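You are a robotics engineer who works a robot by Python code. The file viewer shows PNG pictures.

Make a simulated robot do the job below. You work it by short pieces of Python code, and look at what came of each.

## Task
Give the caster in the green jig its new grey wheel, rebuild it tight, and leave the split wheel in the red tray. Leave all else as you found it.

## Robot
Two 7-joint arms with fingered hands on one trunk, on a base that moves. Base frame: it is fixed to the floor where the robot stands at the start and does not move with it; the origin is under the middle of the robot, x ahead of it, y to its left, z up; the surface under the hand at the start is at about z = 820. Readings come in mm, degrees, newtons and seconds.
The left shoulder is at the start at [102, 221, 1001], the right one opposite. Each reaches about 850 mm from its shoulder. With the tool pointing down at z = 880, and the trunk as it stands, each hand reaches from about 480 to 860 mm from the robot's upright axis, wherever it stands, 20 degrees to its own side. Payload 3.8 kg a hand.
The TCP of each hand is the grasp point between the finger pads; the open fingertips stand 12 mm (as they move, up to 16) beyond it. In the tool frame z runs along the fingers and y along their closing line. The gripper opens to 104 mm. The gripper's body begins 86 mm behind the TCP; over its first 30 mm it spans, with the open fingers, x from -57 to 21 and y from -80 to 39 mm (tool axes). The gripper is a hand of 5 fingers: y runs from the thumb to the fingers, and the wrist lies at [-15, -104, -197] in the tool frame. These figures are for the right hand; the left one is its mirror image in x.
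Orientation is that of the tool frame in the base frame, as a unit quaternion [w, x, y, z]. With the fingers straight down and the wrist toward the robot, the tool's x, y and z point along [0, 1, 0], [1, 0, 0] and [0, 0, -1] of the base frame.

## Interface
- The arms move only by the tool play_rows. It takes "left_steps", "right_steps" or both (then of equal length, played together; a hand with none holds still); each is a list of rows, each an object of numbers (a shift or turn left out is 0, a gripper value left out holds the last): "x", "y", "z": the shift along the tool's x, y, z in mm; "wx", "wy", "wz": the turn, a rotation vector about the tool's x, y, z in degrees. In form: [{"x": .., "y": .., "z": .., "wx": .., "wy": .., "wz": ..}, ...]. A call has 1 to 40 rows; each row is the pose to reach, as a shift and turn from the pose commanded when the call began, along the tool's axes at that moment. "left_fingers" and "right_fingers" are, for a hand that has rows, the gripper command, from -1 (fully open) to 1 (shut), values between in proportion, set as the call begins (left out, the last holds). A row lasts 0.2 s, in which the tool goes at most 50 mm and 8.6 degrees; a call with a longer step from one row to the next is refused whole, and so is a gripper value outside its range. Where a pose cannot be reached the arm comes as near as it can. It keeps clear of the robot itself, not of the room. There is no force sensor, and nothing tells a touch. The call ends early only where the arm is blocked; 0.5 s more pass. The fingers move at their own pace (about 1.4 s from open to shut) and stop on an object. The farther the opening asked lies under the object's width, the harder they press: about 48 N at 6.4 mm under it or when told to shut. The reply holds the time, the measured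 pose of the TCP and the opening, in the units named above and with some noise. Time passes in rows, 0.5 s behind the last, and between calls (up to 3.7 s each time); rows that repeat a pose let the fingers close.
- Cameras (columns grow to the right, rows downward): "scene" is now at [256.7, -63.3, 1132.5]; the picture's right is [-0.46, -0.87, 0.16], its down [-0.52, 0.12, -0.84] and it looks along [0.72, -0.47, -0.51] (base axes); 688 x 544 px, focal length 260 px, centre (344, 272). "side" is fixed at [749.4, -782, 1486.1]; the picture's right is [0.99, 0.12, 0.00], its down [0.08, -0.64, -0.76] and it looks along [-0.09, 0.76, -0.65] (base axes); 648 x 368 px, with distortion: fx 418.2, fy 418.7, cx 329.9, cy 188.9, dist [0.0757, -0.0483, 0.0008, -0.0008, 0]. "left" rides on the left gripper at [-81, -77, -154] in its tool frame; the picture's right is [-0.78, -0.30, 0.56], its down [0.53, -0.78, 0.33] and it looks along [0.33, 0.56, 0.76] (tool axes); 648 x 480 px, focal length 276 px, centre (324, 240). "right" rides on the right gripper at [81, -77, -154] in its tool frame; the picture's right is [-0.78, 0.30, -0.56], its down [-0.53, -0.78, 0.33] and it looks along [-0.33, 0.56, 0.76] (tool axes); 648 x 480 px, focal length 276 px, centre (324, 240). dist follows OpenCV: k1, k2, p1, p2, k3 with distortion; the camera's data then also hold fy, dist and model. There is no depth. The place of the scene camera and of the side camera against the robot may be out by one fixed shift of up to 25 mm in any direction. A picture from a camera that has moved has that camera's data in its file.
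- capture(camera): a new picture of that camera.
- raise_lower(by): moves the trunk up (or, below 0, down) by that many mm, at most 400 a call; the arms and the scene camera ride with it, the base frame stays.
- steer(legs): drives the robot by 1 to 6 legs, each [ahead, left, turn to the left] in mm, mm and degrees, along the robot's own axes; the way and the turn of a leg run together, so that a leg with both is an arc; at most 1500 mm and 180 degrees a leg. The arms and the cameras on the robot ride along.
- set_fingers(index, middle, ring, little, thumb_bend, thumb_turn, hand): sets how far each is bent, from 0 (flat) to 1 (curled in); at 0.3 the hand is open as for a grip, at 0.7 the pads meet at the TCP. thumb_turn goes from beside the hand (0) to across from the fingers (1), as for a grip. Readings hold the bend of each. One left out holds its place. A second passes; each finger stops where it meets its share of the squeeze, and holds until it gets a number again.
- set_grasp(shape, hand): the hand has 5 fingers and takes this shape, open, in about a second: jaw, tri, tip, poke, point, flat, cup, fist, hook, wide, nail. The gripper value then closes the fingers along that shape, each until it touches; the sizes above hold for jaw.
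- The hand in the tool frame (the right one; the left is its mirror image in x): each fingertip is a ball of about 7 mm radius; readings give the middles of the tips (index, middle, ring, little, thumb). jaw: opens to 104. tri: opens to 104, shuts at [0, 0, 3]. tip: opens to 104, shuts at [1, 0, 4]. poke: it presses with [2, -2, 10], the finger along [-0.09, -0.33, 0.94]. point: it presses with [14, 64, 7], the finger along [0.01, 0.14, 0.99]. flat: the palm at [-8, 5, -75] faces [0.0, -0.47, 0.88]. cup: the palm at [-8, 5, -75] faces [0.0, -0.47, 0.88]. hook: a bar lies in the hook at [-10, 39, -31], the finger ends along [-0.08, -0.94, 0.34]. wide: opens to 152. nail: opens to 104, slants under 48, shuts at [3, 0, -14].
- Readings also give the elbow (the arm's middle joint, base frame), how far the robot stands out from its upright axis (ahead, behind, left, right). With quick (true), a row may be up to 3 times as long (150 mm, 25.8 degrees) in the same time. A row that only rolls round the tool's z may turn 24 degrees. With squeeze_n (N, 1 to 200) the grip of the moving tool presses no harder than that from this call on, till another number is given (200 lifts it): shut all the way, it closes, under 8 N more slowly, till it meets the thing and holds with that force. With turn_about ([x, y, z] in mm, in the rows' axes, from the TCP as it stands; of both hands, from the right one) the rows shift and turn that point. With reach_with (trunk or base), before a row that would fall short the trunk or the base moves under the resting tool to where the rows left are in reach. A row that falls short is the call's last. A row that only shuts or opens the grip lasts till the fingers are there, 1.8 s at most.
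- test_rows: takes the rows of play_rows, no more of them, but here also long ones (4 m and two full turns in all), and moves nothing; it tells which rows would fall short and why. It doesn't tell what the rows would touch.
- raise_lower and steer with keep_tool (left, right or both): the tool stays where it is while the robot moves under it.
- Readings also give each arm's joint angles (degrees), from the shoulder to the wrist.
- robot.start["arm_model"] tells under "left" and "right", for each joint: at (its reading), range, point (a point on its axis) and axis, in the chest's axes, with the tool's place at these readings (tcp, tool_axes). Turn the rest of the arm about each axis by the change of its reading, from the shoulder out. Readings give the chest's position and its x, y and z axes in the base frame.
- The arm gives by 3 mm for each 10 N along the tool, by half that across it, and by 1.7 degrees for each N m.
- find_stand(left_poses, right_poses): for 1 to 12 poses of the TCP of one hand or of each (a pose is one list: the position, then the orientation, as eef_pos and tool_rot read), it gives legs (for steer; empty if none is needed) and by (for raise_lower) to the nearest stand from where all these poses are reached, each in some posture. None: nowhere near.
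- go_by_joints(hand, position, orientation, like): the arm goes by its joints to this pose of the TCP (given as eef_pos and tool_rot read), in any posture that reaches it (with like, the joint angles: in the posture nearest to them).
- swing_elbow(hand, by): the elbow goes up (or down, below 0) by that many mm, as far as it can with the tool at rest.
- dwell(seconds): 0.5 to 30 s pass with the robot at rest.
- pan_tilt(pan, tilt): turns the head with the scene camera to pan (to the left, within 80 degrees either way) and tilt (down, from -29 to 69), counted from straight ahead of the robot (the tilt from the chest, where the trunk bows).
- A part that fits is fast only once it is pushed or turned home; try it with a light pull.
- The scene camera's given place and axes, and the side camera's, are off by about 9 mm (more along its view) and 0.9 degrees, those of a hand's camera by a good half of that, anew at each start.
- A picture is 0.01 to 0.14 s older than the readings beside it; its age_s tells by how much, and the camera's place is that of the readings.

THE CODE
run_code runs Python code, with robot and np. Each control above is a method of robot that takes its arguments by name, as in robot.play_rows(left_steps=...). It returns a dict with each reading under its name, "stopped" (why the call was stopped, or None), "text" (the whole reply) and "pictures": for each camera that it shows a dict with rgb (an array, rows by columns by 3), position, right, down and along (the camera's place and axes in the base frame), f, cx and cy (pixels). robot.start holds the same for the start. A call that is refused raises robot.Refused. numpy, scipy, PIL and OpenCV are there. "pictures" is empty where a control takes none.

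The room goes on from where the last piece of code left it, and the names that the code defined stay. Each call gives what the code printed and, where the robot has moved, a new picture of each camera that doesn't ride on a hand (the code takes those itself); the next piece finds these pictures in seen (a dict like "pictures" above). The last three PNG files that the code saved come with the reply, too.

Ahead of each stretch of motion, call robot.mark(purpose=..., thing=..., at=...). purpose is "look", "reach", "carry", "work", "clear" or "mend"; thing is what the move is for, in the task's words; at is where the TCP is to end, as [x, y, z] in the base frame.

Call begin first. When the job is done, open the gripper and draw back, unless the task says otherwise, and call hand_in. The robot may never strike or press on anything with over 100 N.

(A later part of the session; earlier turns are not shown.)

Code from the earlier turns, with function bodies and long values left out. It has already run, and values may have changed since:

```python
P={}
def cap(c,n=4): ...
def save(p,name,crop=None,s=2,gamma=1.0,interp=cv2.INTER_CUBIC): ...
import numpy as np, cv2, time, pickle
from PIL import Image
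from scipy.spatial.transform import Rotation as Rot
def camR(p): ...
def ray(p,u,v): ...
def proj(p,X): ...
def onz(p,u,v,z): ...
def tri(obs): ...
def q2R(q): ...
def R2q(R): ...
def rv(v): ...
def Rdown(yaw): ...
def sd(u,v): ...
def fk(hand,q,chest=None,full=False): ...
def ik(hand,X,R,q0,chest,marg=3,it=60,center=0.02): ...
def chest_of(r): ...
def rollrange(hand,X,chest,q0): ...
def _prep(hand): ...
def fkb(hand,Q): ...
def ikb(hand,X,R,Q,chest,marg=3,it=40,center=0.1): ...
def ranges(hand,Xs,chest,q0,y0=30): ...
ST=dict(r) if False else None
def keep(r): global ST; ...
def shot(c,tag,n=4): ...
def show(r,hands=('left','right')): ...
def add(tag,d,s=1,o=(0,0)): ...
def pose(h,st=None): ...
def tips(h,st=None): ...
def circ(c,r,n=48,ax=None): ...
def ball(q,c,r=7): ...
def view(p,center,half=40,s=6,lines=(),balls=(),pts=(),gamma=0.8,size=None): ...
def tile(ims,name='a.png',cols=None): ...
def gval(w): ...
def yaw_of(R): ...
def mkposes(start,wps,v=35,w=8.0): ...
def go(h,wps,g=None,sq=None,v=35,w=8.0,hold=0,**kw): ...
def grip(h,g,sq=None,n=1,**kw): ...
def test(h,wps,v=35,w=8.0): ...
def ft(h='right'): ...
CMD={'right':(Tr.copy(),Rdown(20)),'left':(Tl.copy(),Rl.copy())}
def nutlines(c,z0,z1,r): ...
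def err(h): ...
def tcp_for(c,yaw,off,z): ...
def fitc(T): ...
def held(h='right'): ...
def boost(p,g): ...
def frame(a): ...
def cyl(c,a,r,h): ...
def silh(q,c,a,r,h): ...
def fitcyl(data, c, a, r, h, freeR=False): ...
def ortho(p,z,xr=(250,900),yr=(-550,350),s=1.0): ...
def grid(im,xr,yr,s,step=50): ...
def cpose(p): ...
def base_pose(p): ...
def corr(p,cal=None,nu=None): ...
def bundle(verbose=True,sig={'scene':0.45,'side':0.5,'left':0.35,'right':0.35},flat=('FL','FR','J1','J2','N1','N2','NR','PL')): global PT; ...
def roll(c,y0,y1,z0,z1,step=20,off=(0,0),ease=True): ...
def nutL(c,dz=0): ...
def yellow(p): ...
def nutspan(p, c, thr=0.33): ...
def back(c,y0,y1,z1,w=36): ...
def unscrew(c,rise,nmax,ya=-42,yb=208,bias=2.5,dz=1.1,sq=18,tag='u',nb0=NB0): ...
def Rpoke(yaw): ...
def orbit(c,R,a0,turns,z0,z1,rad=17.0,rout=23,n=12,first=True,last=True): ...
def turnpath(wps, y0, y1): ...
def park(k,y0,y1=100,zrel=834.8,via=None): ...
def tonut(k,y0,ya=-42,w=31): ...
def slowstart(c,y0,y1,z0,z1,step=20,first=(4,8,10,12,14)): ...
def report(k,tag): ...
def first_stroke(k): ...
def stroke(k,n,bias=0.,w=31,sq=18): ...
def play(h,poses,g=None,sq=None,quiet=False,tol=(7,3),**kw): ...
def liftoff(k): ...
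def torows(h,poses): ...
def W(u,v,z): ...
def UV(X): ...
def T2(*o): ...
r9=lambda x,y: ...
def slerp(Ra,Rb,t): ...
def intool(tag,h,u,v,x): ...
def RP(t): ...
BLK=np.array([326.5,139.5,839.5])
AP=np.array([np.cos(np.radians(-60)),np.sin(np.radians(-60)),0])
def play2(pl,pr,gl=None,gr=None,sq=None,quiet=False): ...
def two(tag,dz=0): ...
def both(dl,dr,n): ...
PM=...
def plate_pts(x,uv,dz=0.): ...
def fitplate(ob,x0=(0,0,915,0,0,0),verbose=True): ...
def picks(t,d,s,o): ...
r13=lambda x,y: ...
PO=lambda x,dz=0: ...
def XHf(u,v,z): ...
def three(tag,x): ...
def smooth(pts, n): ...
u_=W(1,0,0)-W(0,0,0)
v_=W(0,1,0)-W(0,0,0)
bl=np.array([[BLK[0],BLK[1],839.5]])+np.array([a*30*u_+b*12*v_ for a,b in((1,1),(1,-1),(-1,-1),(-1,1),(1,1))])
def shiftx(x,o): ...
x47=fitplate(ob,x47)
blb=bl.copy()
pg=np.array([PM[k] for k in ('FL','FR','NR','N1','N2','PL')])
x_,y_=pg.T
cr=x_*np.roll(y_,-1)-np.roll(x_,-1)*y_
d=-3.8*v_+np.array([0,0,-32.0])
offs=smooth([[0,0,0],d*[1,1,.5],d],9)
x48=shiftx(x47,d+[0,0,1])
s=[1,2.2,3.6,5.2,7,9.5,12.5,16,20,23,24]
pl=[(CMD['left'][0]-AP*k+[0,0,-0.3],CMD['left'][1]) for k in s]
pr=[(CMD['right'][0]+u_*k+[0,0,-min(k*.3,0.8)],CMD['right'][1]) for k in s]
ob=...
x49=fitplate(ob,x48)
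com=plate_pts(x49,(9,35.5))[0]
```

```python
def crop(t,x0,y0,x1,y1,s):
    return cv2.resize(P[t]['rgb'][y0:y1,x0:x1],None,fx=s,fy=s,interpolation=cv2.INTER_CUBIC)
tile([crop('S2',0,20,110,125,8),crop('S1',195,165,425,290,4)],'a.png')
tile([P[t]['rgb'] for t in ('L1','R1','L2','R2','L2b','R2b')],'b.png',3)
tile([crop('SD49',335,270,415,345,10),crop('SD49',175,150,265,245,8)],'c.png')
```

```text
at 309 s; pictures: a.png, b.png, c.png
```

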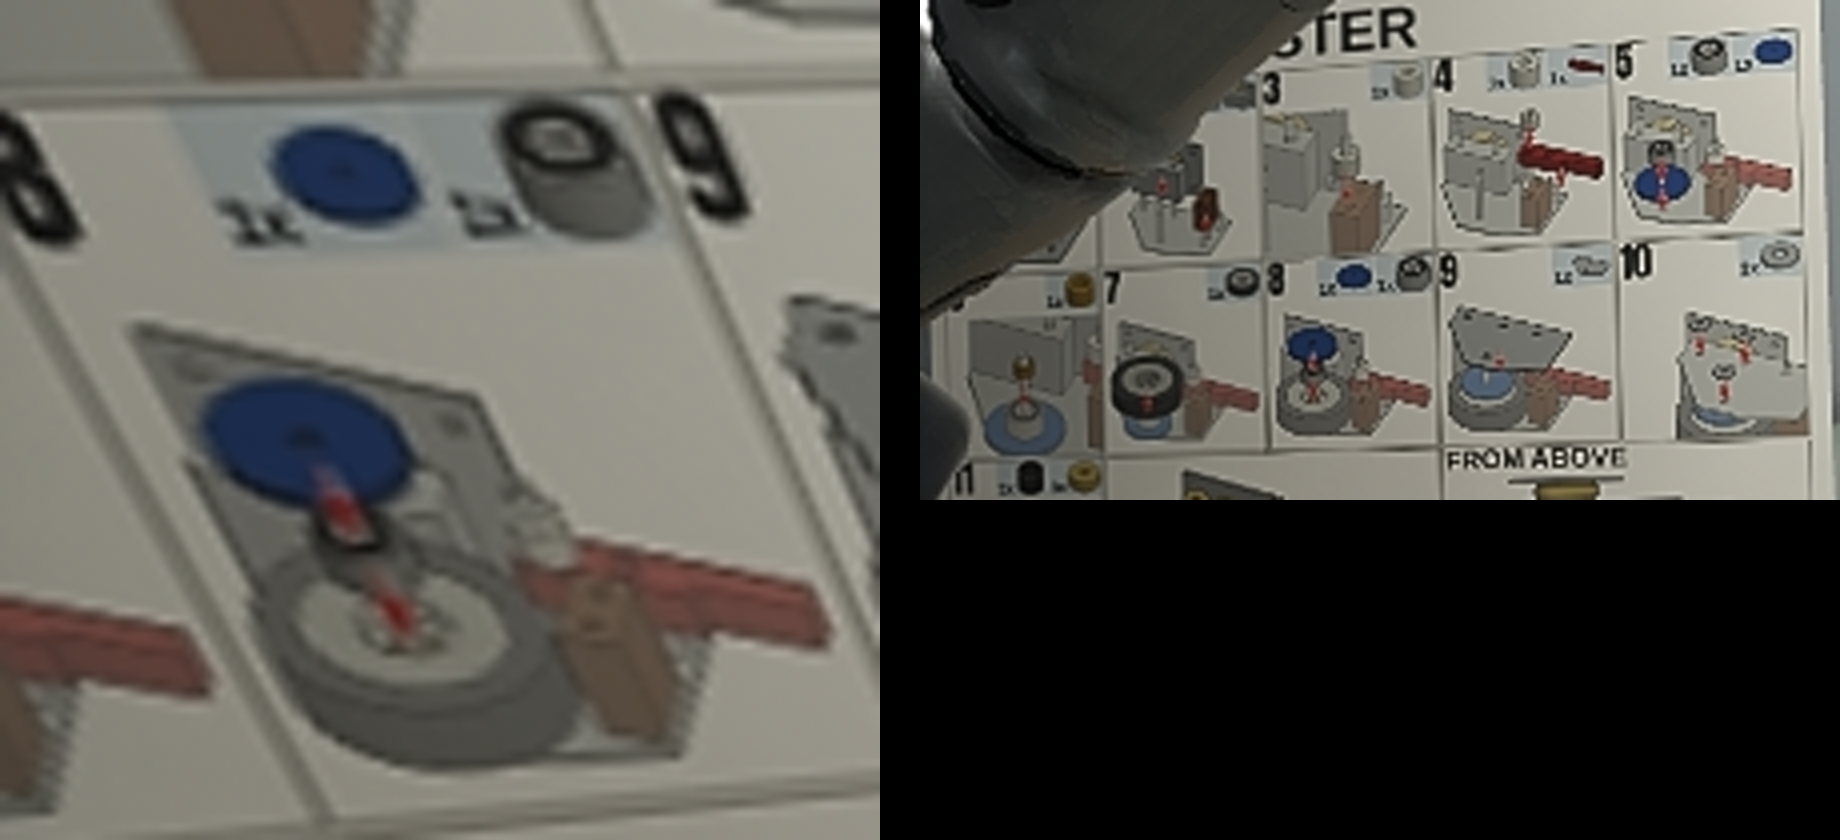

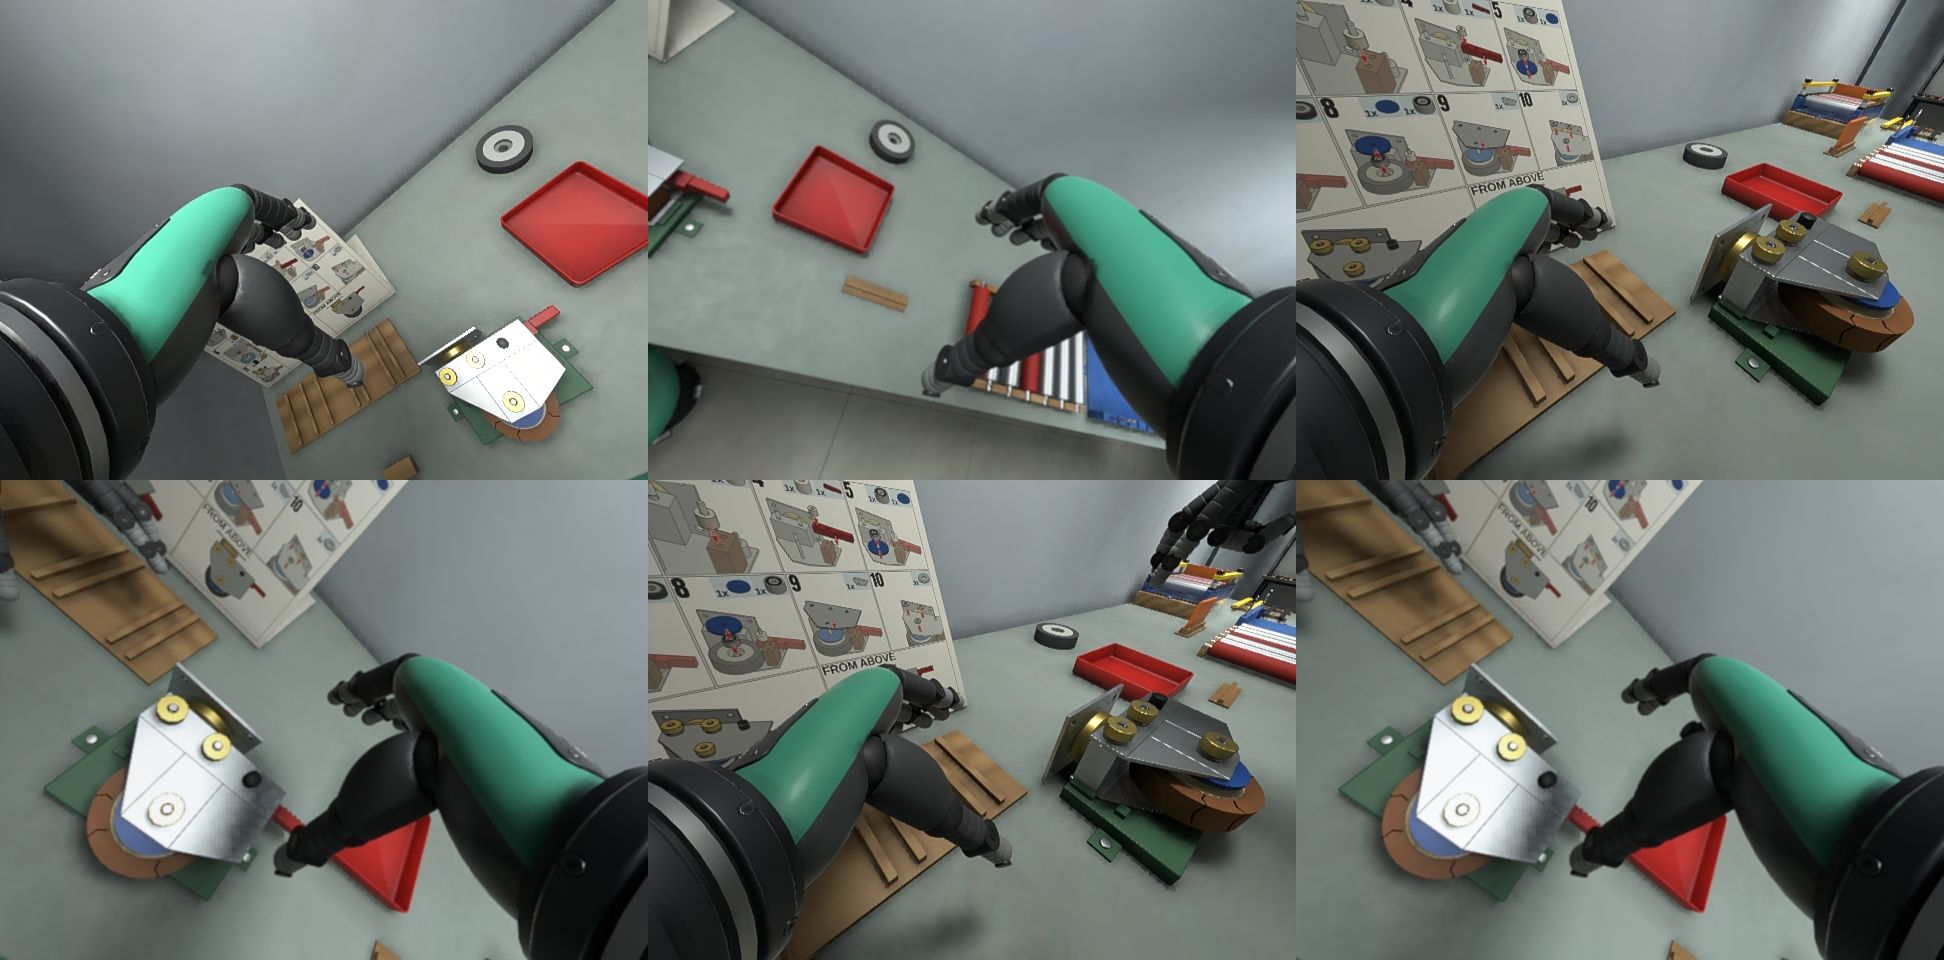

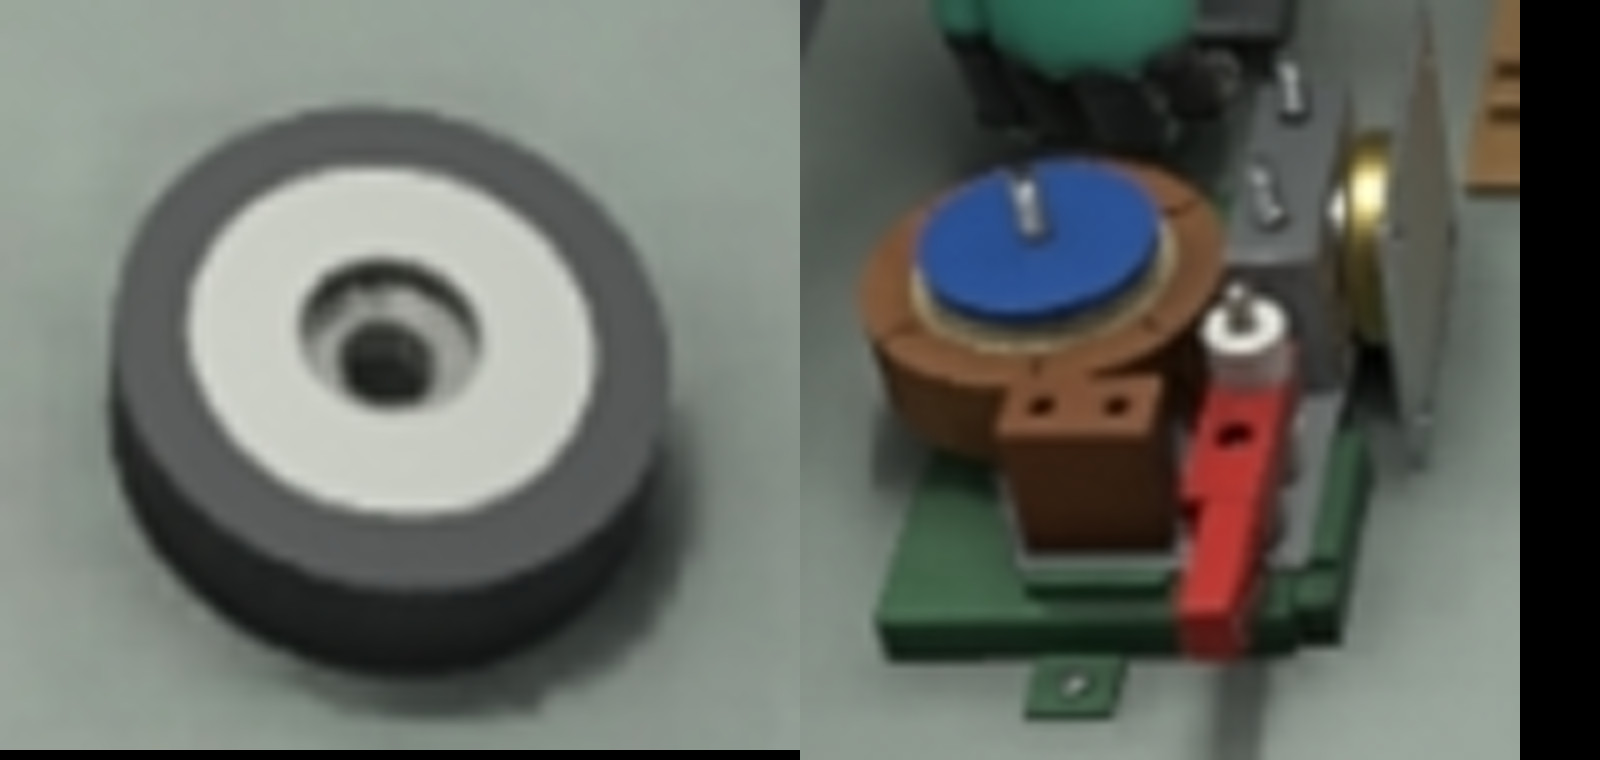

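```python
AX=np.array([372.6,-94.6,0])
def hc(z,r,c=AX): return circ([c[0],c[1],z],r)
def rect(u0,u1,v0,v1,z): return np.array([W(u0,v0,z),W(u1,v0,z),W(u1,v1,z),W(u0,v1,z),W(u0,v0,z)])
Ls=[hc(893.7,33),hc(889.7,33),hc(881.5,50),hc(852.5,50),rect(52,76,5,51,887),rect(-71,23,53,80,893.9),circ(W(40,64,893.9),12)]
tile([view(P['L46'],W(0,0,880),(95,90),5,gamma=.6,lines=Ls),view(P['SD49'],W(10,20,880),(47,45),10,lines=Ls)],'a.png')
tile([view(P['S49'],W(10,20,880),(55,50),9,lines=Ls)],'b.png')
for yaw in (-90,-110,-125,-140):
    print(yaw);test('left',[(CMD['left'][0]+[0,0,120],Rdown(-75)@rv([-25,0,0])),([372.6,-94.6,960],yaw),([372.6,-94.6,895],yaw)])
```

```text
-90
left hand would fall short: row 7, 8, 9, 10, 11, 12, 13, 14, 15 (row 7: the arm would meet the other arm; short by 22.0 mm and 2.0 degrees; the last pose is in reach with the trunk moved by -50.0 mm; with reach_with the robot looks for a place from which the rows are in reach)
left fingertips at the last pose, as now bent (base frame): [[367.0, -156.0, 894.0], [384.0, -140.0, 891.0], [401.0, -140.0, 895.0], [416.0, -137.0, 907.0], [368.0, -72.0, 892.0]]
-110
left hand would fall short: row 7, 8, 9, 10, 11, 12, 13, 14, 15 (row 7: the arm would meet the other arm; short by 23.0 mm and 3.0 degrees; another posture of the arm reaches the last pose; with reach_with the robot looks for a place from which the rows are in reach)
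left fingertips at the last pose, as now bent (base frame): [[346.0, -151.0, 894.0], [367.0, -141.0, 891.0], [383.0, -147.0, 895.0], [398.0, -150.0, 907.0], [375.0, -72.0, 892.0]]
-125
left hand would fall short: row 7, 8, 9, 10, 11, 12, 13, 14, 15 (row 7: the arm would meet the other arm; short by 23.0 mm and 4.0 degrees; another posture of the arm reaches the last pose; with reach_with the robot looks for a place from which the rows are in reach)
left fingertips at the last pose, as now bent (base frame): [[332.0, -142.0, 894.0], [355.0, -138.0, 891.0], [369.0, -148.0, 895.0], [383.0, -154.0, 907.0], [381.0, -74.0, 892.0]]
-140
left hand would fall short: row 7, 8, 9, 10, 11, 12, 13, 14, 15 (row 7: the arm would meet the other arm; short by 23.0 mm and 5.0 degrees; another posture of the arm reaches the last pose; with reach_with the robot looks for a place from which the rows are in reach)
left fingertips at the last pose, as now bent (base frame): [[321.0, -130.0, 894.0], [344.0, -132.0, 891.0], [355.0, -145.0, 895.0], [367.0, -155.0, 907.0], [386.0, -76.0, 892.0]]
at 309 s; pictures: scene, side, a.png, b.png
```

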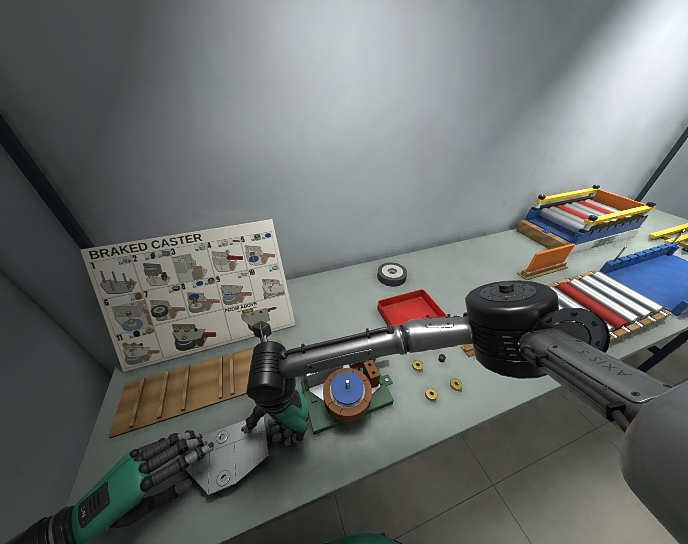

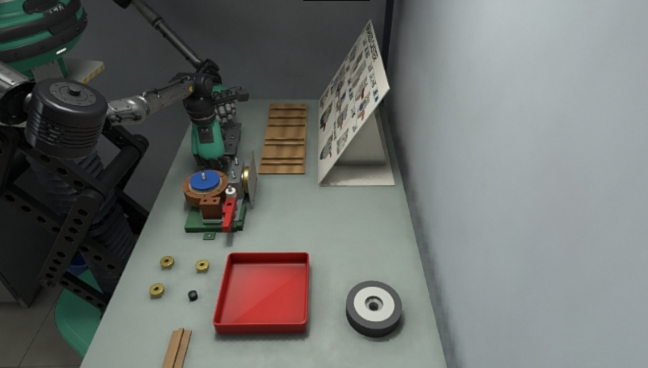

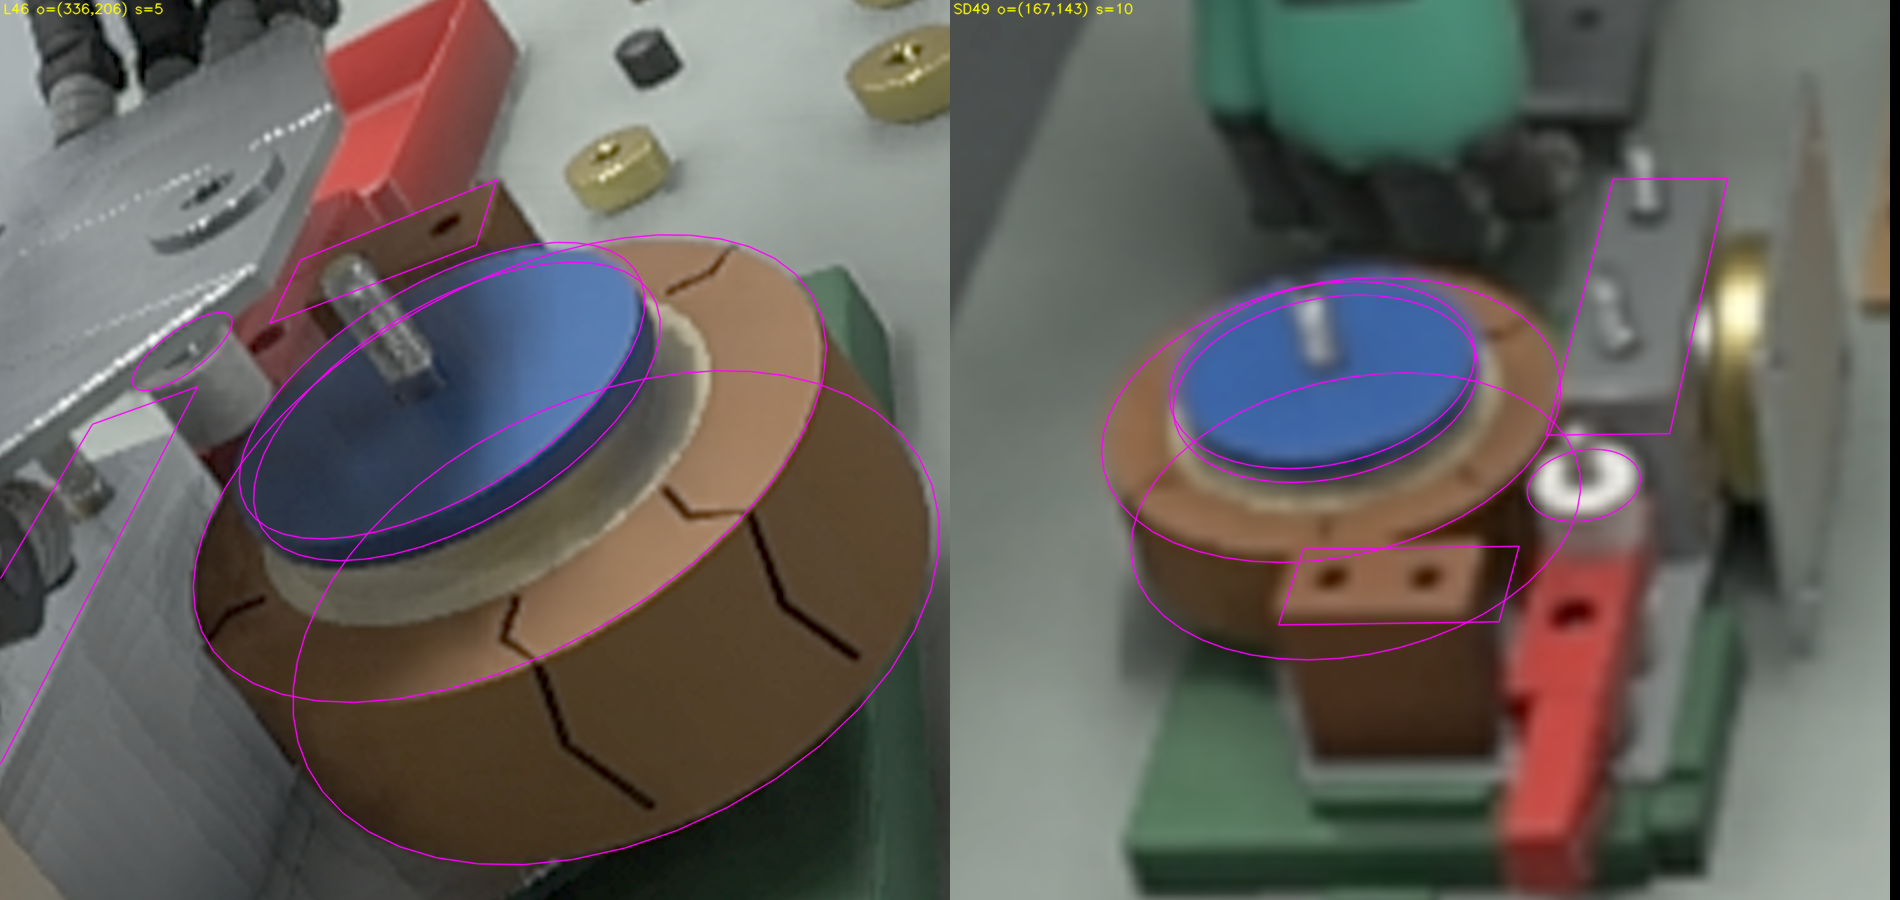

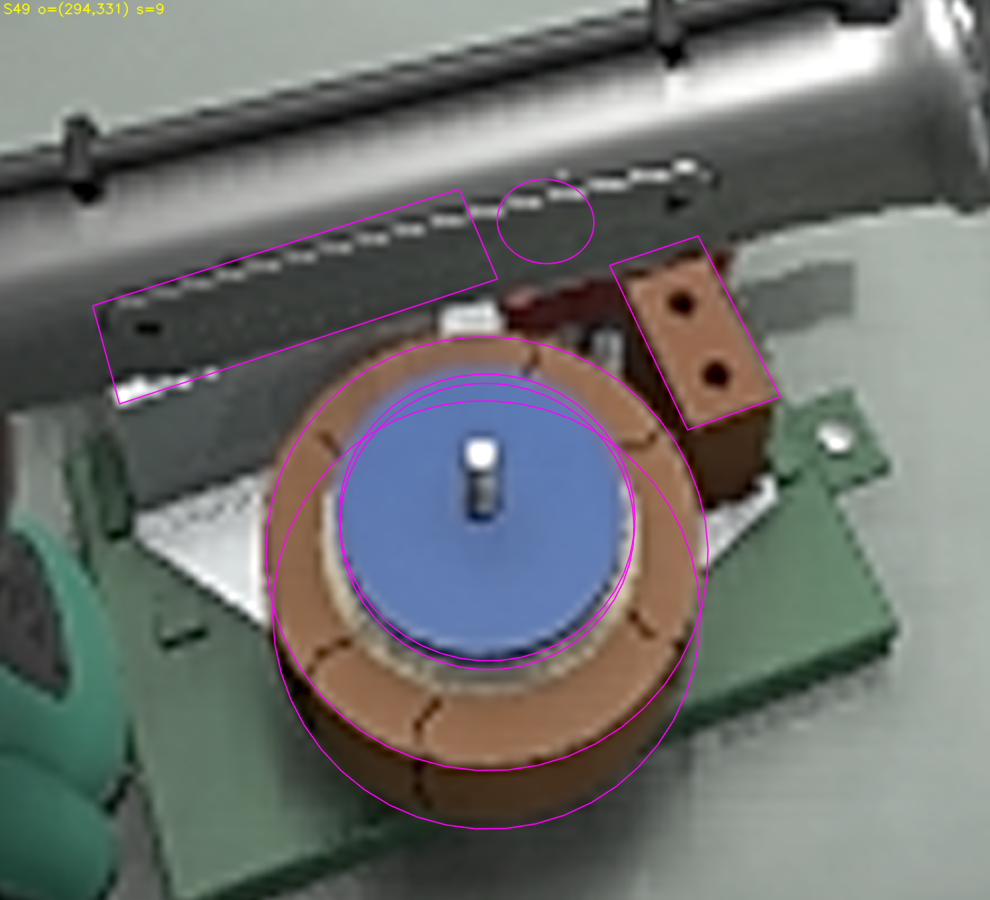

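```python
def flow(start,pts,R1,n,r0=0.0,r1=1.0,rvec=None):
    X,R=start;xs=smooth([X]+[np.array(p,float) for p in pts],n)
    R1=Rdown(R1) if np.isscalar(R1) else (R if R1 is None else R1)
    dr=Rot.from_matrix(R1@R.T).as_rotvec() if rvec is None else rvec
    t=np.clip((np.arange(1,n+1)/n-r0)/(r1-r0),0,1);t=t-np.sin(2*np.pi*t)/(2*np.pi)*0.3
    return [(x,Rot.from_rotvec(dr*k).as_matrix()@R) for x,k in zip(xs,t)]
def steps(h,ps):
    q=[CMD[h]]+ps
    return round(max(np.linalg.norm(a[0]-b[0]) for a,b in zip(q,q[1:])),1),round(max(np.degrees(np.linalg.norm(Rot.from_matrix(a[1]@b[1].T).as_rotvec())) for a,b in zip(q,q[1:])),1)
def test2(pl,pr):
    a={}
    if pl:a['left_steps']=torows('left',pl)
    if pr:a['right_steps']=torows('right',pr)
    print(robot.test_rows(**a)['text'][:900])
XL,XR=CMD['left'][0],CMD['right'][0]
for yl in (-95,-110,-125):
  for yr in (60,):
    pr=flow(CMD['right'],[XR+[0,-2,70],XR+[10,-25,150],[400,-200,1010],[420,-320,1000]],yr,26,0.12,1)
    pl=flow(CMD['left'],[XL+[-3,8,60],XL+[10,0,130],[350,20,1000],[372.6,-94.6,985],[372.6,-94.6,940]],yl,26,0.15,0.9)
    print(yl,yr,steps('left',pl),steps('right',pr));test2(pl+[(np.array([372.6,-94.6,895]),Rdown(yl))],pr+[pr[-1]])
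```

```text
-95 60 (np.float64(31.8), np.float64(3.8)) (np.float64(36.1), np.float64(8.1))
every row is in reach
left fingertips at the last pose, as now bent (base frame): [[361.0, -156.0, 894.0], [380.0, -141.0, 891.0], [397.0, -143.0, 895.0], [412.0, -141.0, 907.0], [370.0, -72.0, 892.0]]
right fingertips at the last pose, as now bent (base frame): [[420.0, -309.0, 997.0], [435.0, -316.0, 996.0], [450.0, -323.0, 999.0], [471.0, -317.0, 1012.0], [403.0, -356.0, 997.0]]
-110 60 (np.float64(31.8), np.float64(4.4)) (np.float64(36.1), np.float64(8.1))
every row is in reach
left fingertips at the last pose, as now bent (base frame): [[346.0, -151.0, 894.0], [367.0, -141.0, 891.0], [383.0, -147.0, 895.0], [398.0, -150.0, 907.0], [375.0, -72.0, 892.0]]
right fingertips at the last pose, as now bent (base frame): [[420.0, -309.0, 997.0], [435.0, -316.0, 996.0], [450.0, -323.0, 999.0], [471.0, -317.0, 1012.0], [403.0, -356.0, 997.0]]
-125 60 (np.float64(31.8), np.float64(5.2)) (np.float64(36.1), np.float64(8.1))
every row is in reach
left fingertips at the last pose, as now bent (base frame): [[332.0, -142.0, 894.0], [355.0, -138.0, 891.0], [369.0, -148.0, 895.0], [383.0, -154.0, 907.0], [381.0, -74.0, 892.0]]
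right fingertips at the last pose, as now bent (base frame): [[420.0, -309.0, 997.0], [435.0, -316.0, 996.0], [450.0, -323.0, 999.0], [471.0, -317.0, 1012.0], [403.0, -356.0, 997.0]]
at 309 s; pictures: scene, side
```

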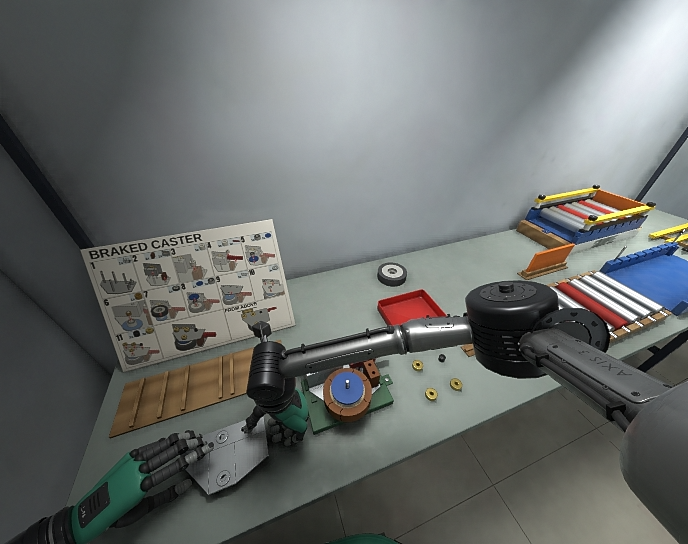

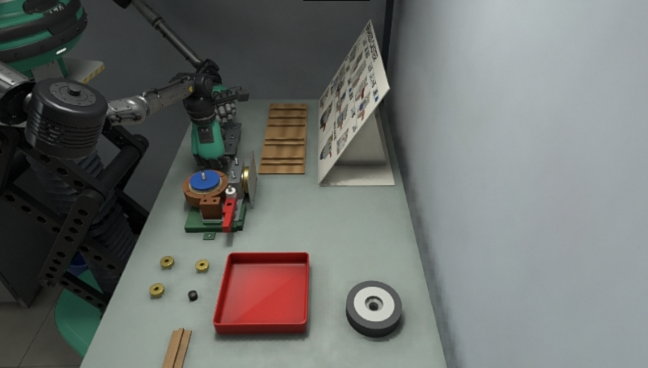

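```python
YD=-110
pr=flow(CMD['right'],[XR+[0,-2,70],XR+[10,-25,150],[400,-200,1010],[420,-320,1000]],60,26,0.12,1)
pl=flow(CMD['left'],[XL+[-3,8,60],XL+[10,0,130],[350,20,1000],[372.6,-94.6,985],[372.6,-94.6,940]],YD,26,0.15,0.9)
for i in range(0,12,1):
    tr=pr[i][0]+np.array(ST['right_fingertips'])@pr[i][1].T;tl=pl[i][0]+np.array(ST['left_fingertips'])@pl[i][1].T
    print(i,tr[1].round(),tr[3].round(),tl[4].round(),tl[1].round())
robot.mark(purpose='reach',thing='upper blue disc of the caster',at=[372.6,-94.6,895.5])
play2(pl,pr)
keep(robot.set_grasp(shape='tri',hand='left'))
shot('right','R50');shot('left','L50');shot('scene','S50');shot('side','SD50');ft('left')
tile([view(P['L50'],W(0,0,900),(120,110),4,gamma=.7,lines=Ls[:3],balls=tips('left')[[0,1,4]]),view(P['R50'],W(0,0,900),(80,73),6,lines=Ls[:3],balls=tips('left')[[0,1,4]])],'a.png')
```

```text
0 [349.  64. 833.] [320.  36. 834.] [290. 212. 833.] [329. 177. 881.]
1 [349.  64. 837.] [320.  36. 838.] [290. 212. 837.] [329. 177. 884.]
2 [349.  63. 843.] [320.  36. 844.] [290. 213. 842.] [329. 178. 890.]
3 [350.  62. 852.] [323.  33. 852.] [290. 214. 850.] [329. 179. 897.]
4 [351.  61. 863.] [326.  30. 863.] [290. 216. 861.] [328. 178. 907.]
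5 [353.  59. 879.] [330.  26. 878.] [290. 218. 875.] [327. 178. 920.]
6 [355.  56. 898.] [335.  22. 897.] [291. 219. 892.] [327. 177. 936.]
7 [358.  52. 921.] [341.  16. 920.] [293. 220. 913.] [327. 175. 955.]
8 [362.  44. 947.] [350.   6. 946.] [298. 217. 937.] [330. 169. 977.]
9 [368.  21. 966.] [360. -18. 965.] [305. 199. 956.] [335. 148. 993.]
10 [375. -10. 978.] [371. -50. 976.] [312. 174. 967.] [ 340.  119. 1001.]
11 [382. -44. 985.] [383. -84. 984.] [320. 145. 974.] [ 345.   88. 1006.]
left t 315.6 [372.8 -94.7 940.2] err [ 0.2 -0.1  0.2] [-0.02 -0.11  0.08] w 69.0
right t 315.6 [ 419.9 -320.4 1000.1] err [-0.1 -0.4  0.1] [ 0.19 -0.17  0.09] w 34.1
left tips [[-8.5, 58.9, 2.9], [9.0, 58.5, 4.1], [24.5, -7.2, -52.3], [36.3, -7.9, -56.6], [0.1, -58.3, 2.3]] bend [0.3, 0.31, 0.93, 0.93, 0.33, 0.98] q [50.9, 15.5, -63.8, 89.7, -102.0, 75.3, 130.1]
at 317 s; pictures: scene, side, a.png
```

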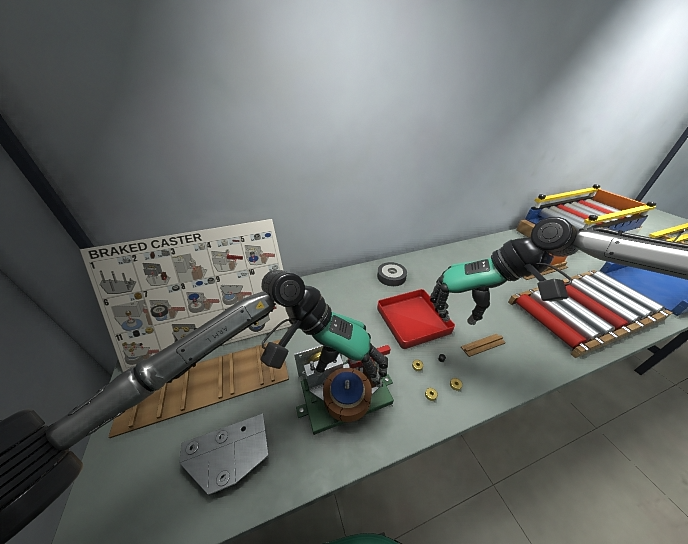

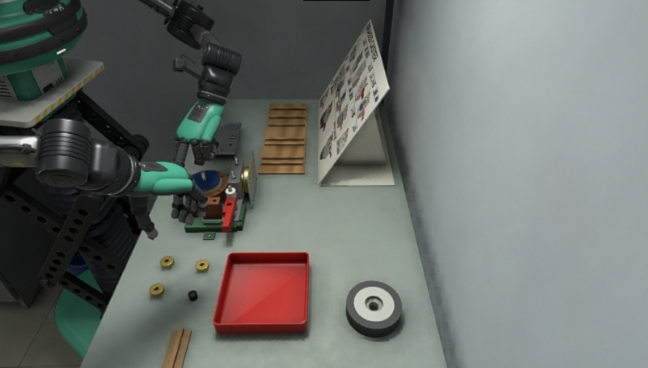

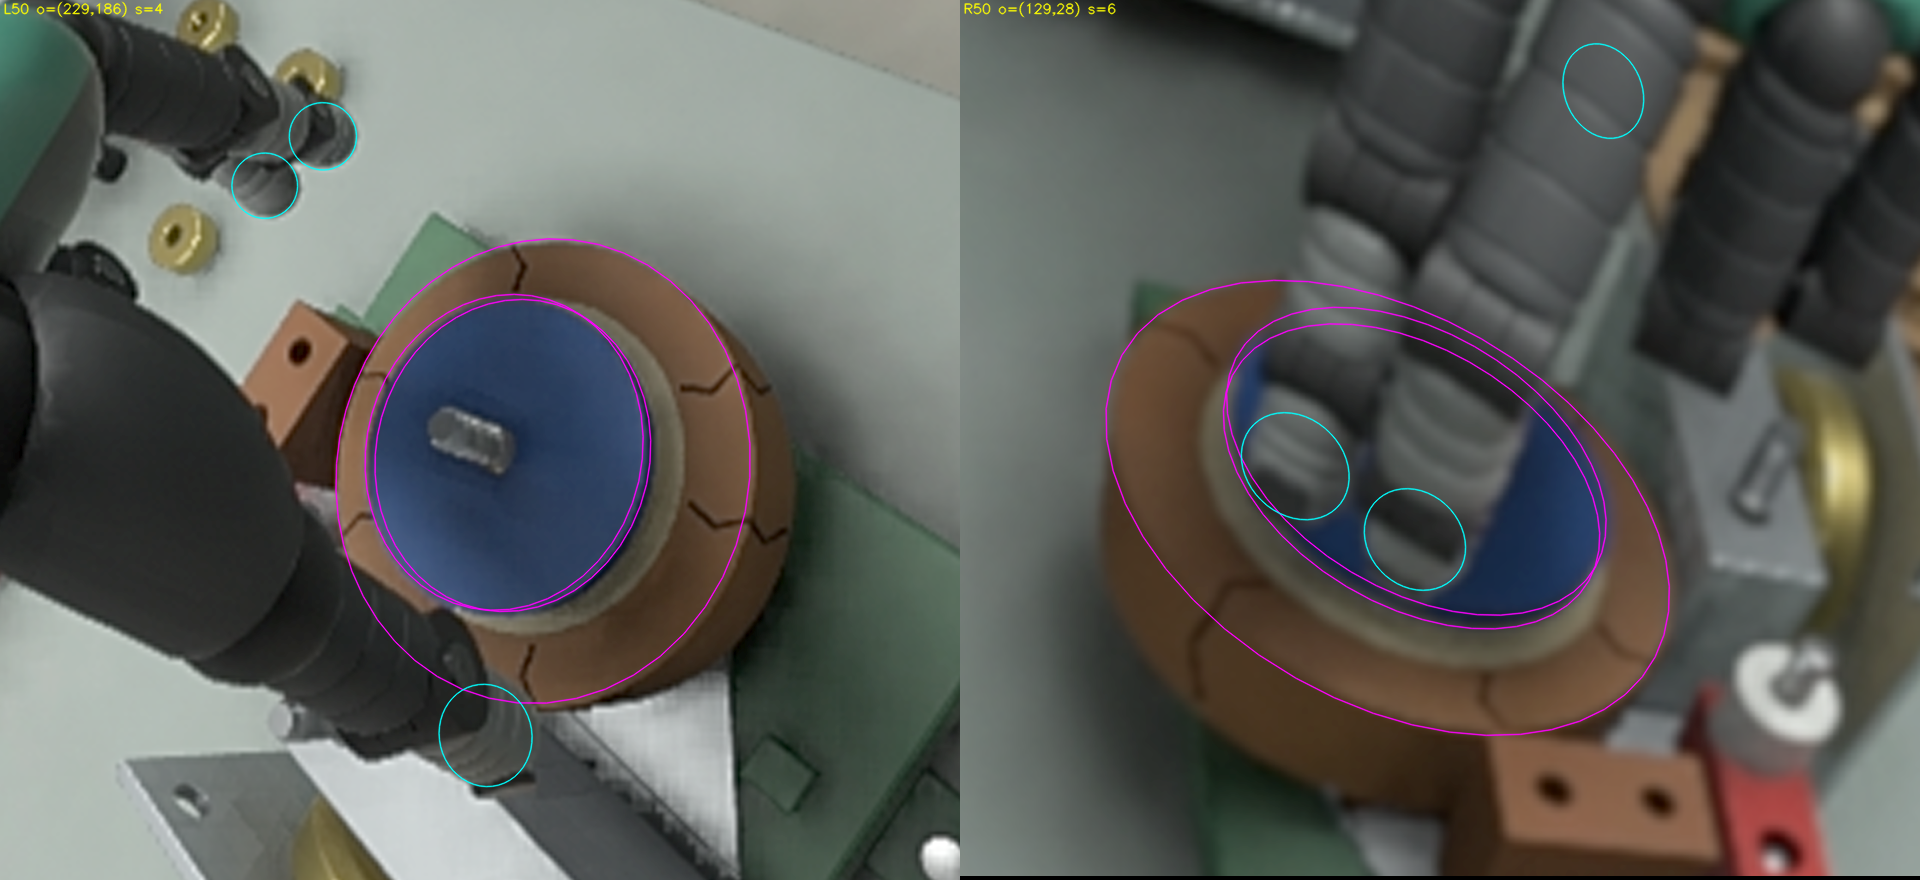

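```python
ZD=894.3
go('left',[([372.6,-94.6,915],None,13),([372.6,-94.6,900],None,8),([372.6,-94.6,ZD],None,3)],g=gval(78),sq=8)
grip('left',1,8,n=3);ft('left')
shot('right','R51');shot('left','L51')
tile([view(P['L51'],W(0,0,893),(120,110),4,gamma=.7,lines=Ls[:2],balls=tips('left')[[0,1,4]]),view(P['R51'],W(0,0,900),(80,73),6,lines=Ls[:2],balls=tips('left')[[0,1,4]])],'a.png');print(tips('left'))
```

```text
left t 318.2 pos [371.7 -95.  894.8] yaw -109.9 err [-0.9 -0.4  0.5] [-0.02 -0.11  0.08] w 77.6 
left t 320.1 pos [371.8 -95.3 895.1] yaw -109.9 err [-0.8 -0.7  0.8] [-0.02 -0.11  0.08] w 55.3 
left tips [[-9.2, 34.9, 4.5], [9.4, 33.7, 4.4], [24.4, -6.9, -59.2], [36.1, -8.4, -65.9], [-0.2, -37.8, 2.5]] bend [0.48, 0.5, 0.98, 0.99, 0.49, 1.0] q [47.9, 14.9, -65.8, 85.4, -103.5, 71.3, 125.5]
[[ 351.27 -124.98  890.57]
 [ 369.16 -130.19  890.71]
 [ 396.97  -97.11  954.35]
 [ 408.47  -99.68  961.07]
 [ 384.5   -59.69  892.61]]
at 320 s; pictures: scene, side, a.png
```

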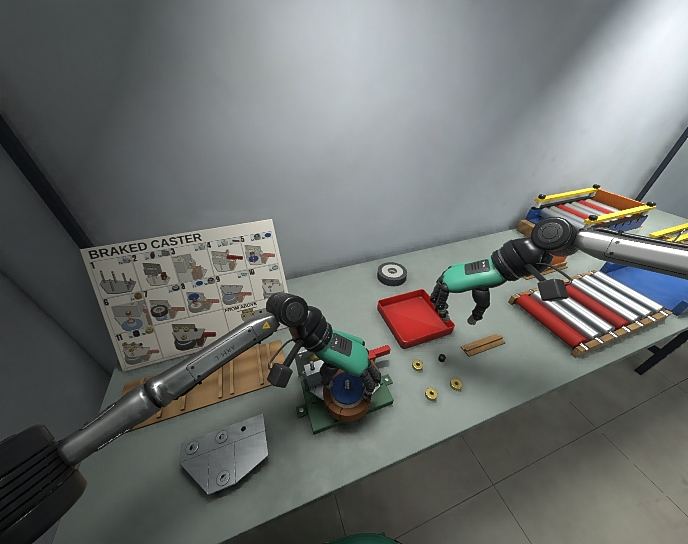

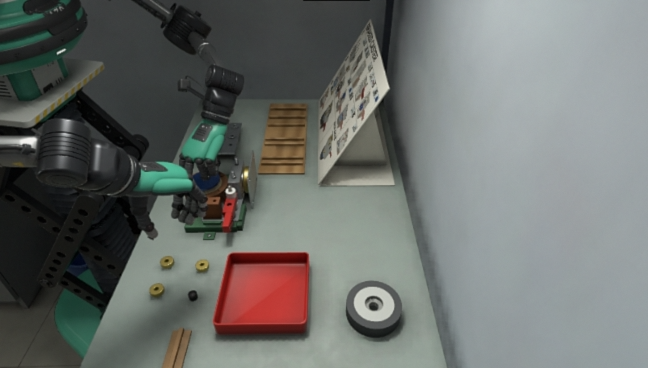

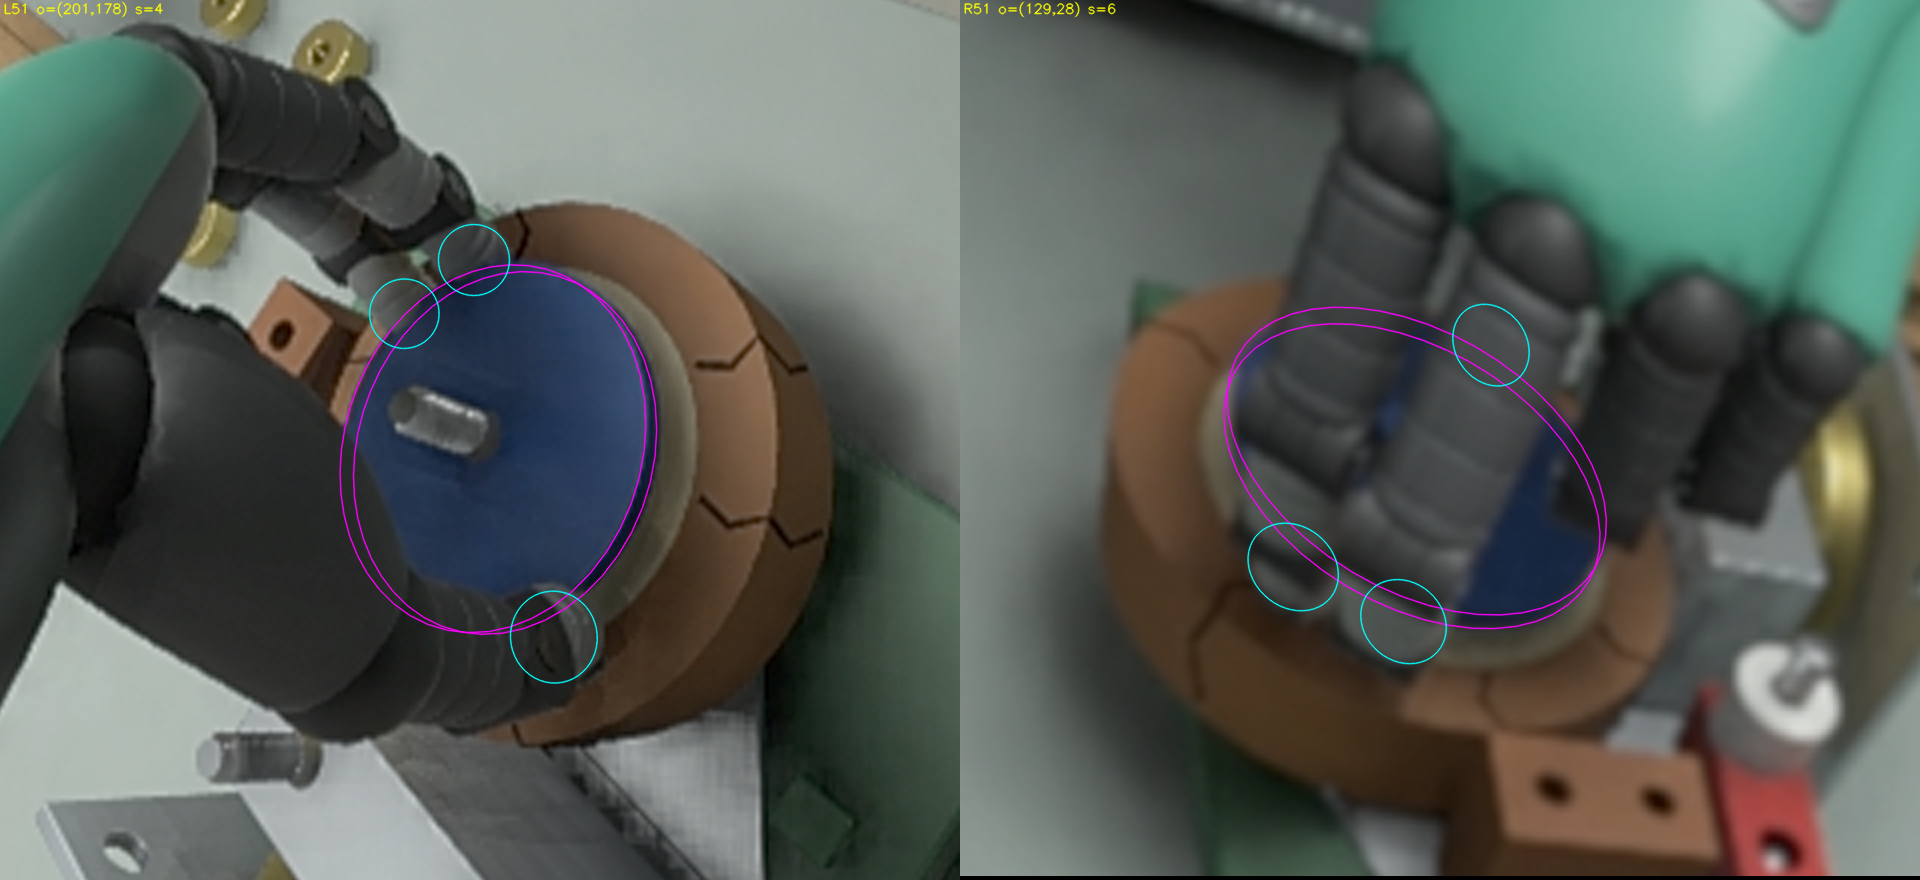

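```python
robot.mark(purpose='carry',thing='upper blue disc, off the axle',at=[372.6,-94.6,930])
go('left',[([372.6,-94.6,ZD+2],None,1),([372.6,-94.6,ZD+11],None,3),([372.6,-94.6,ZD+36],None,5)]);ft('left')
shot('right','R52');shot('left','L52');shot('scene','S52');shot('side','SD52')
Ld=[hc(893.7+36,33),hc(889.7+36,33)]
tile([view(P['L52'],W(0,0,920),(120,110),4,gamma=.7,lines=Ld,balls=tips('left')[[0,1,4]]),view(P['R52'],W(0,0,905),(80,73),6,lines=Ld,balls=tips('left')[[0,1,4]])],'a.png');print(tips('left'))
tile([view(P['S52'],W(0,0,905),(50,45),9,lines=Ld),view(P['SD52'],W(0,0,905),(50,45),9,lines=Ld)],'b.png')
```

```text
left t 322.6 pos [372.4 -92.7 929.1] yaw -109.9 err [-0.2  1.9 -1.2] [-0.02 -0.11  0.08] w 55.4 
left tips [[-9.2, 34.9, 4.5], [9.4, 33.7, 4.4], [25.4, -4.9, -64.7], [36.8, -6.0, -70.5], [-0.2, -38.2, 3.0]] bend [0.48, 0.5, 1.0, 1.0, 0.49, 1.0] q [50.2, 15.8, -64.4, 89.2, -102.3, 74.3, 129.1]
[[ 351.87 -122.38  924.57]
 [ 369.76 -127.59  924.71]
 [ 397.82  -96.73  993.85]
 [ 408.9   -99.57  999.67]
 [ 385.23  -56.72  926.11]]
at 323 s; pictures: scene, side, a.png, b.png
```

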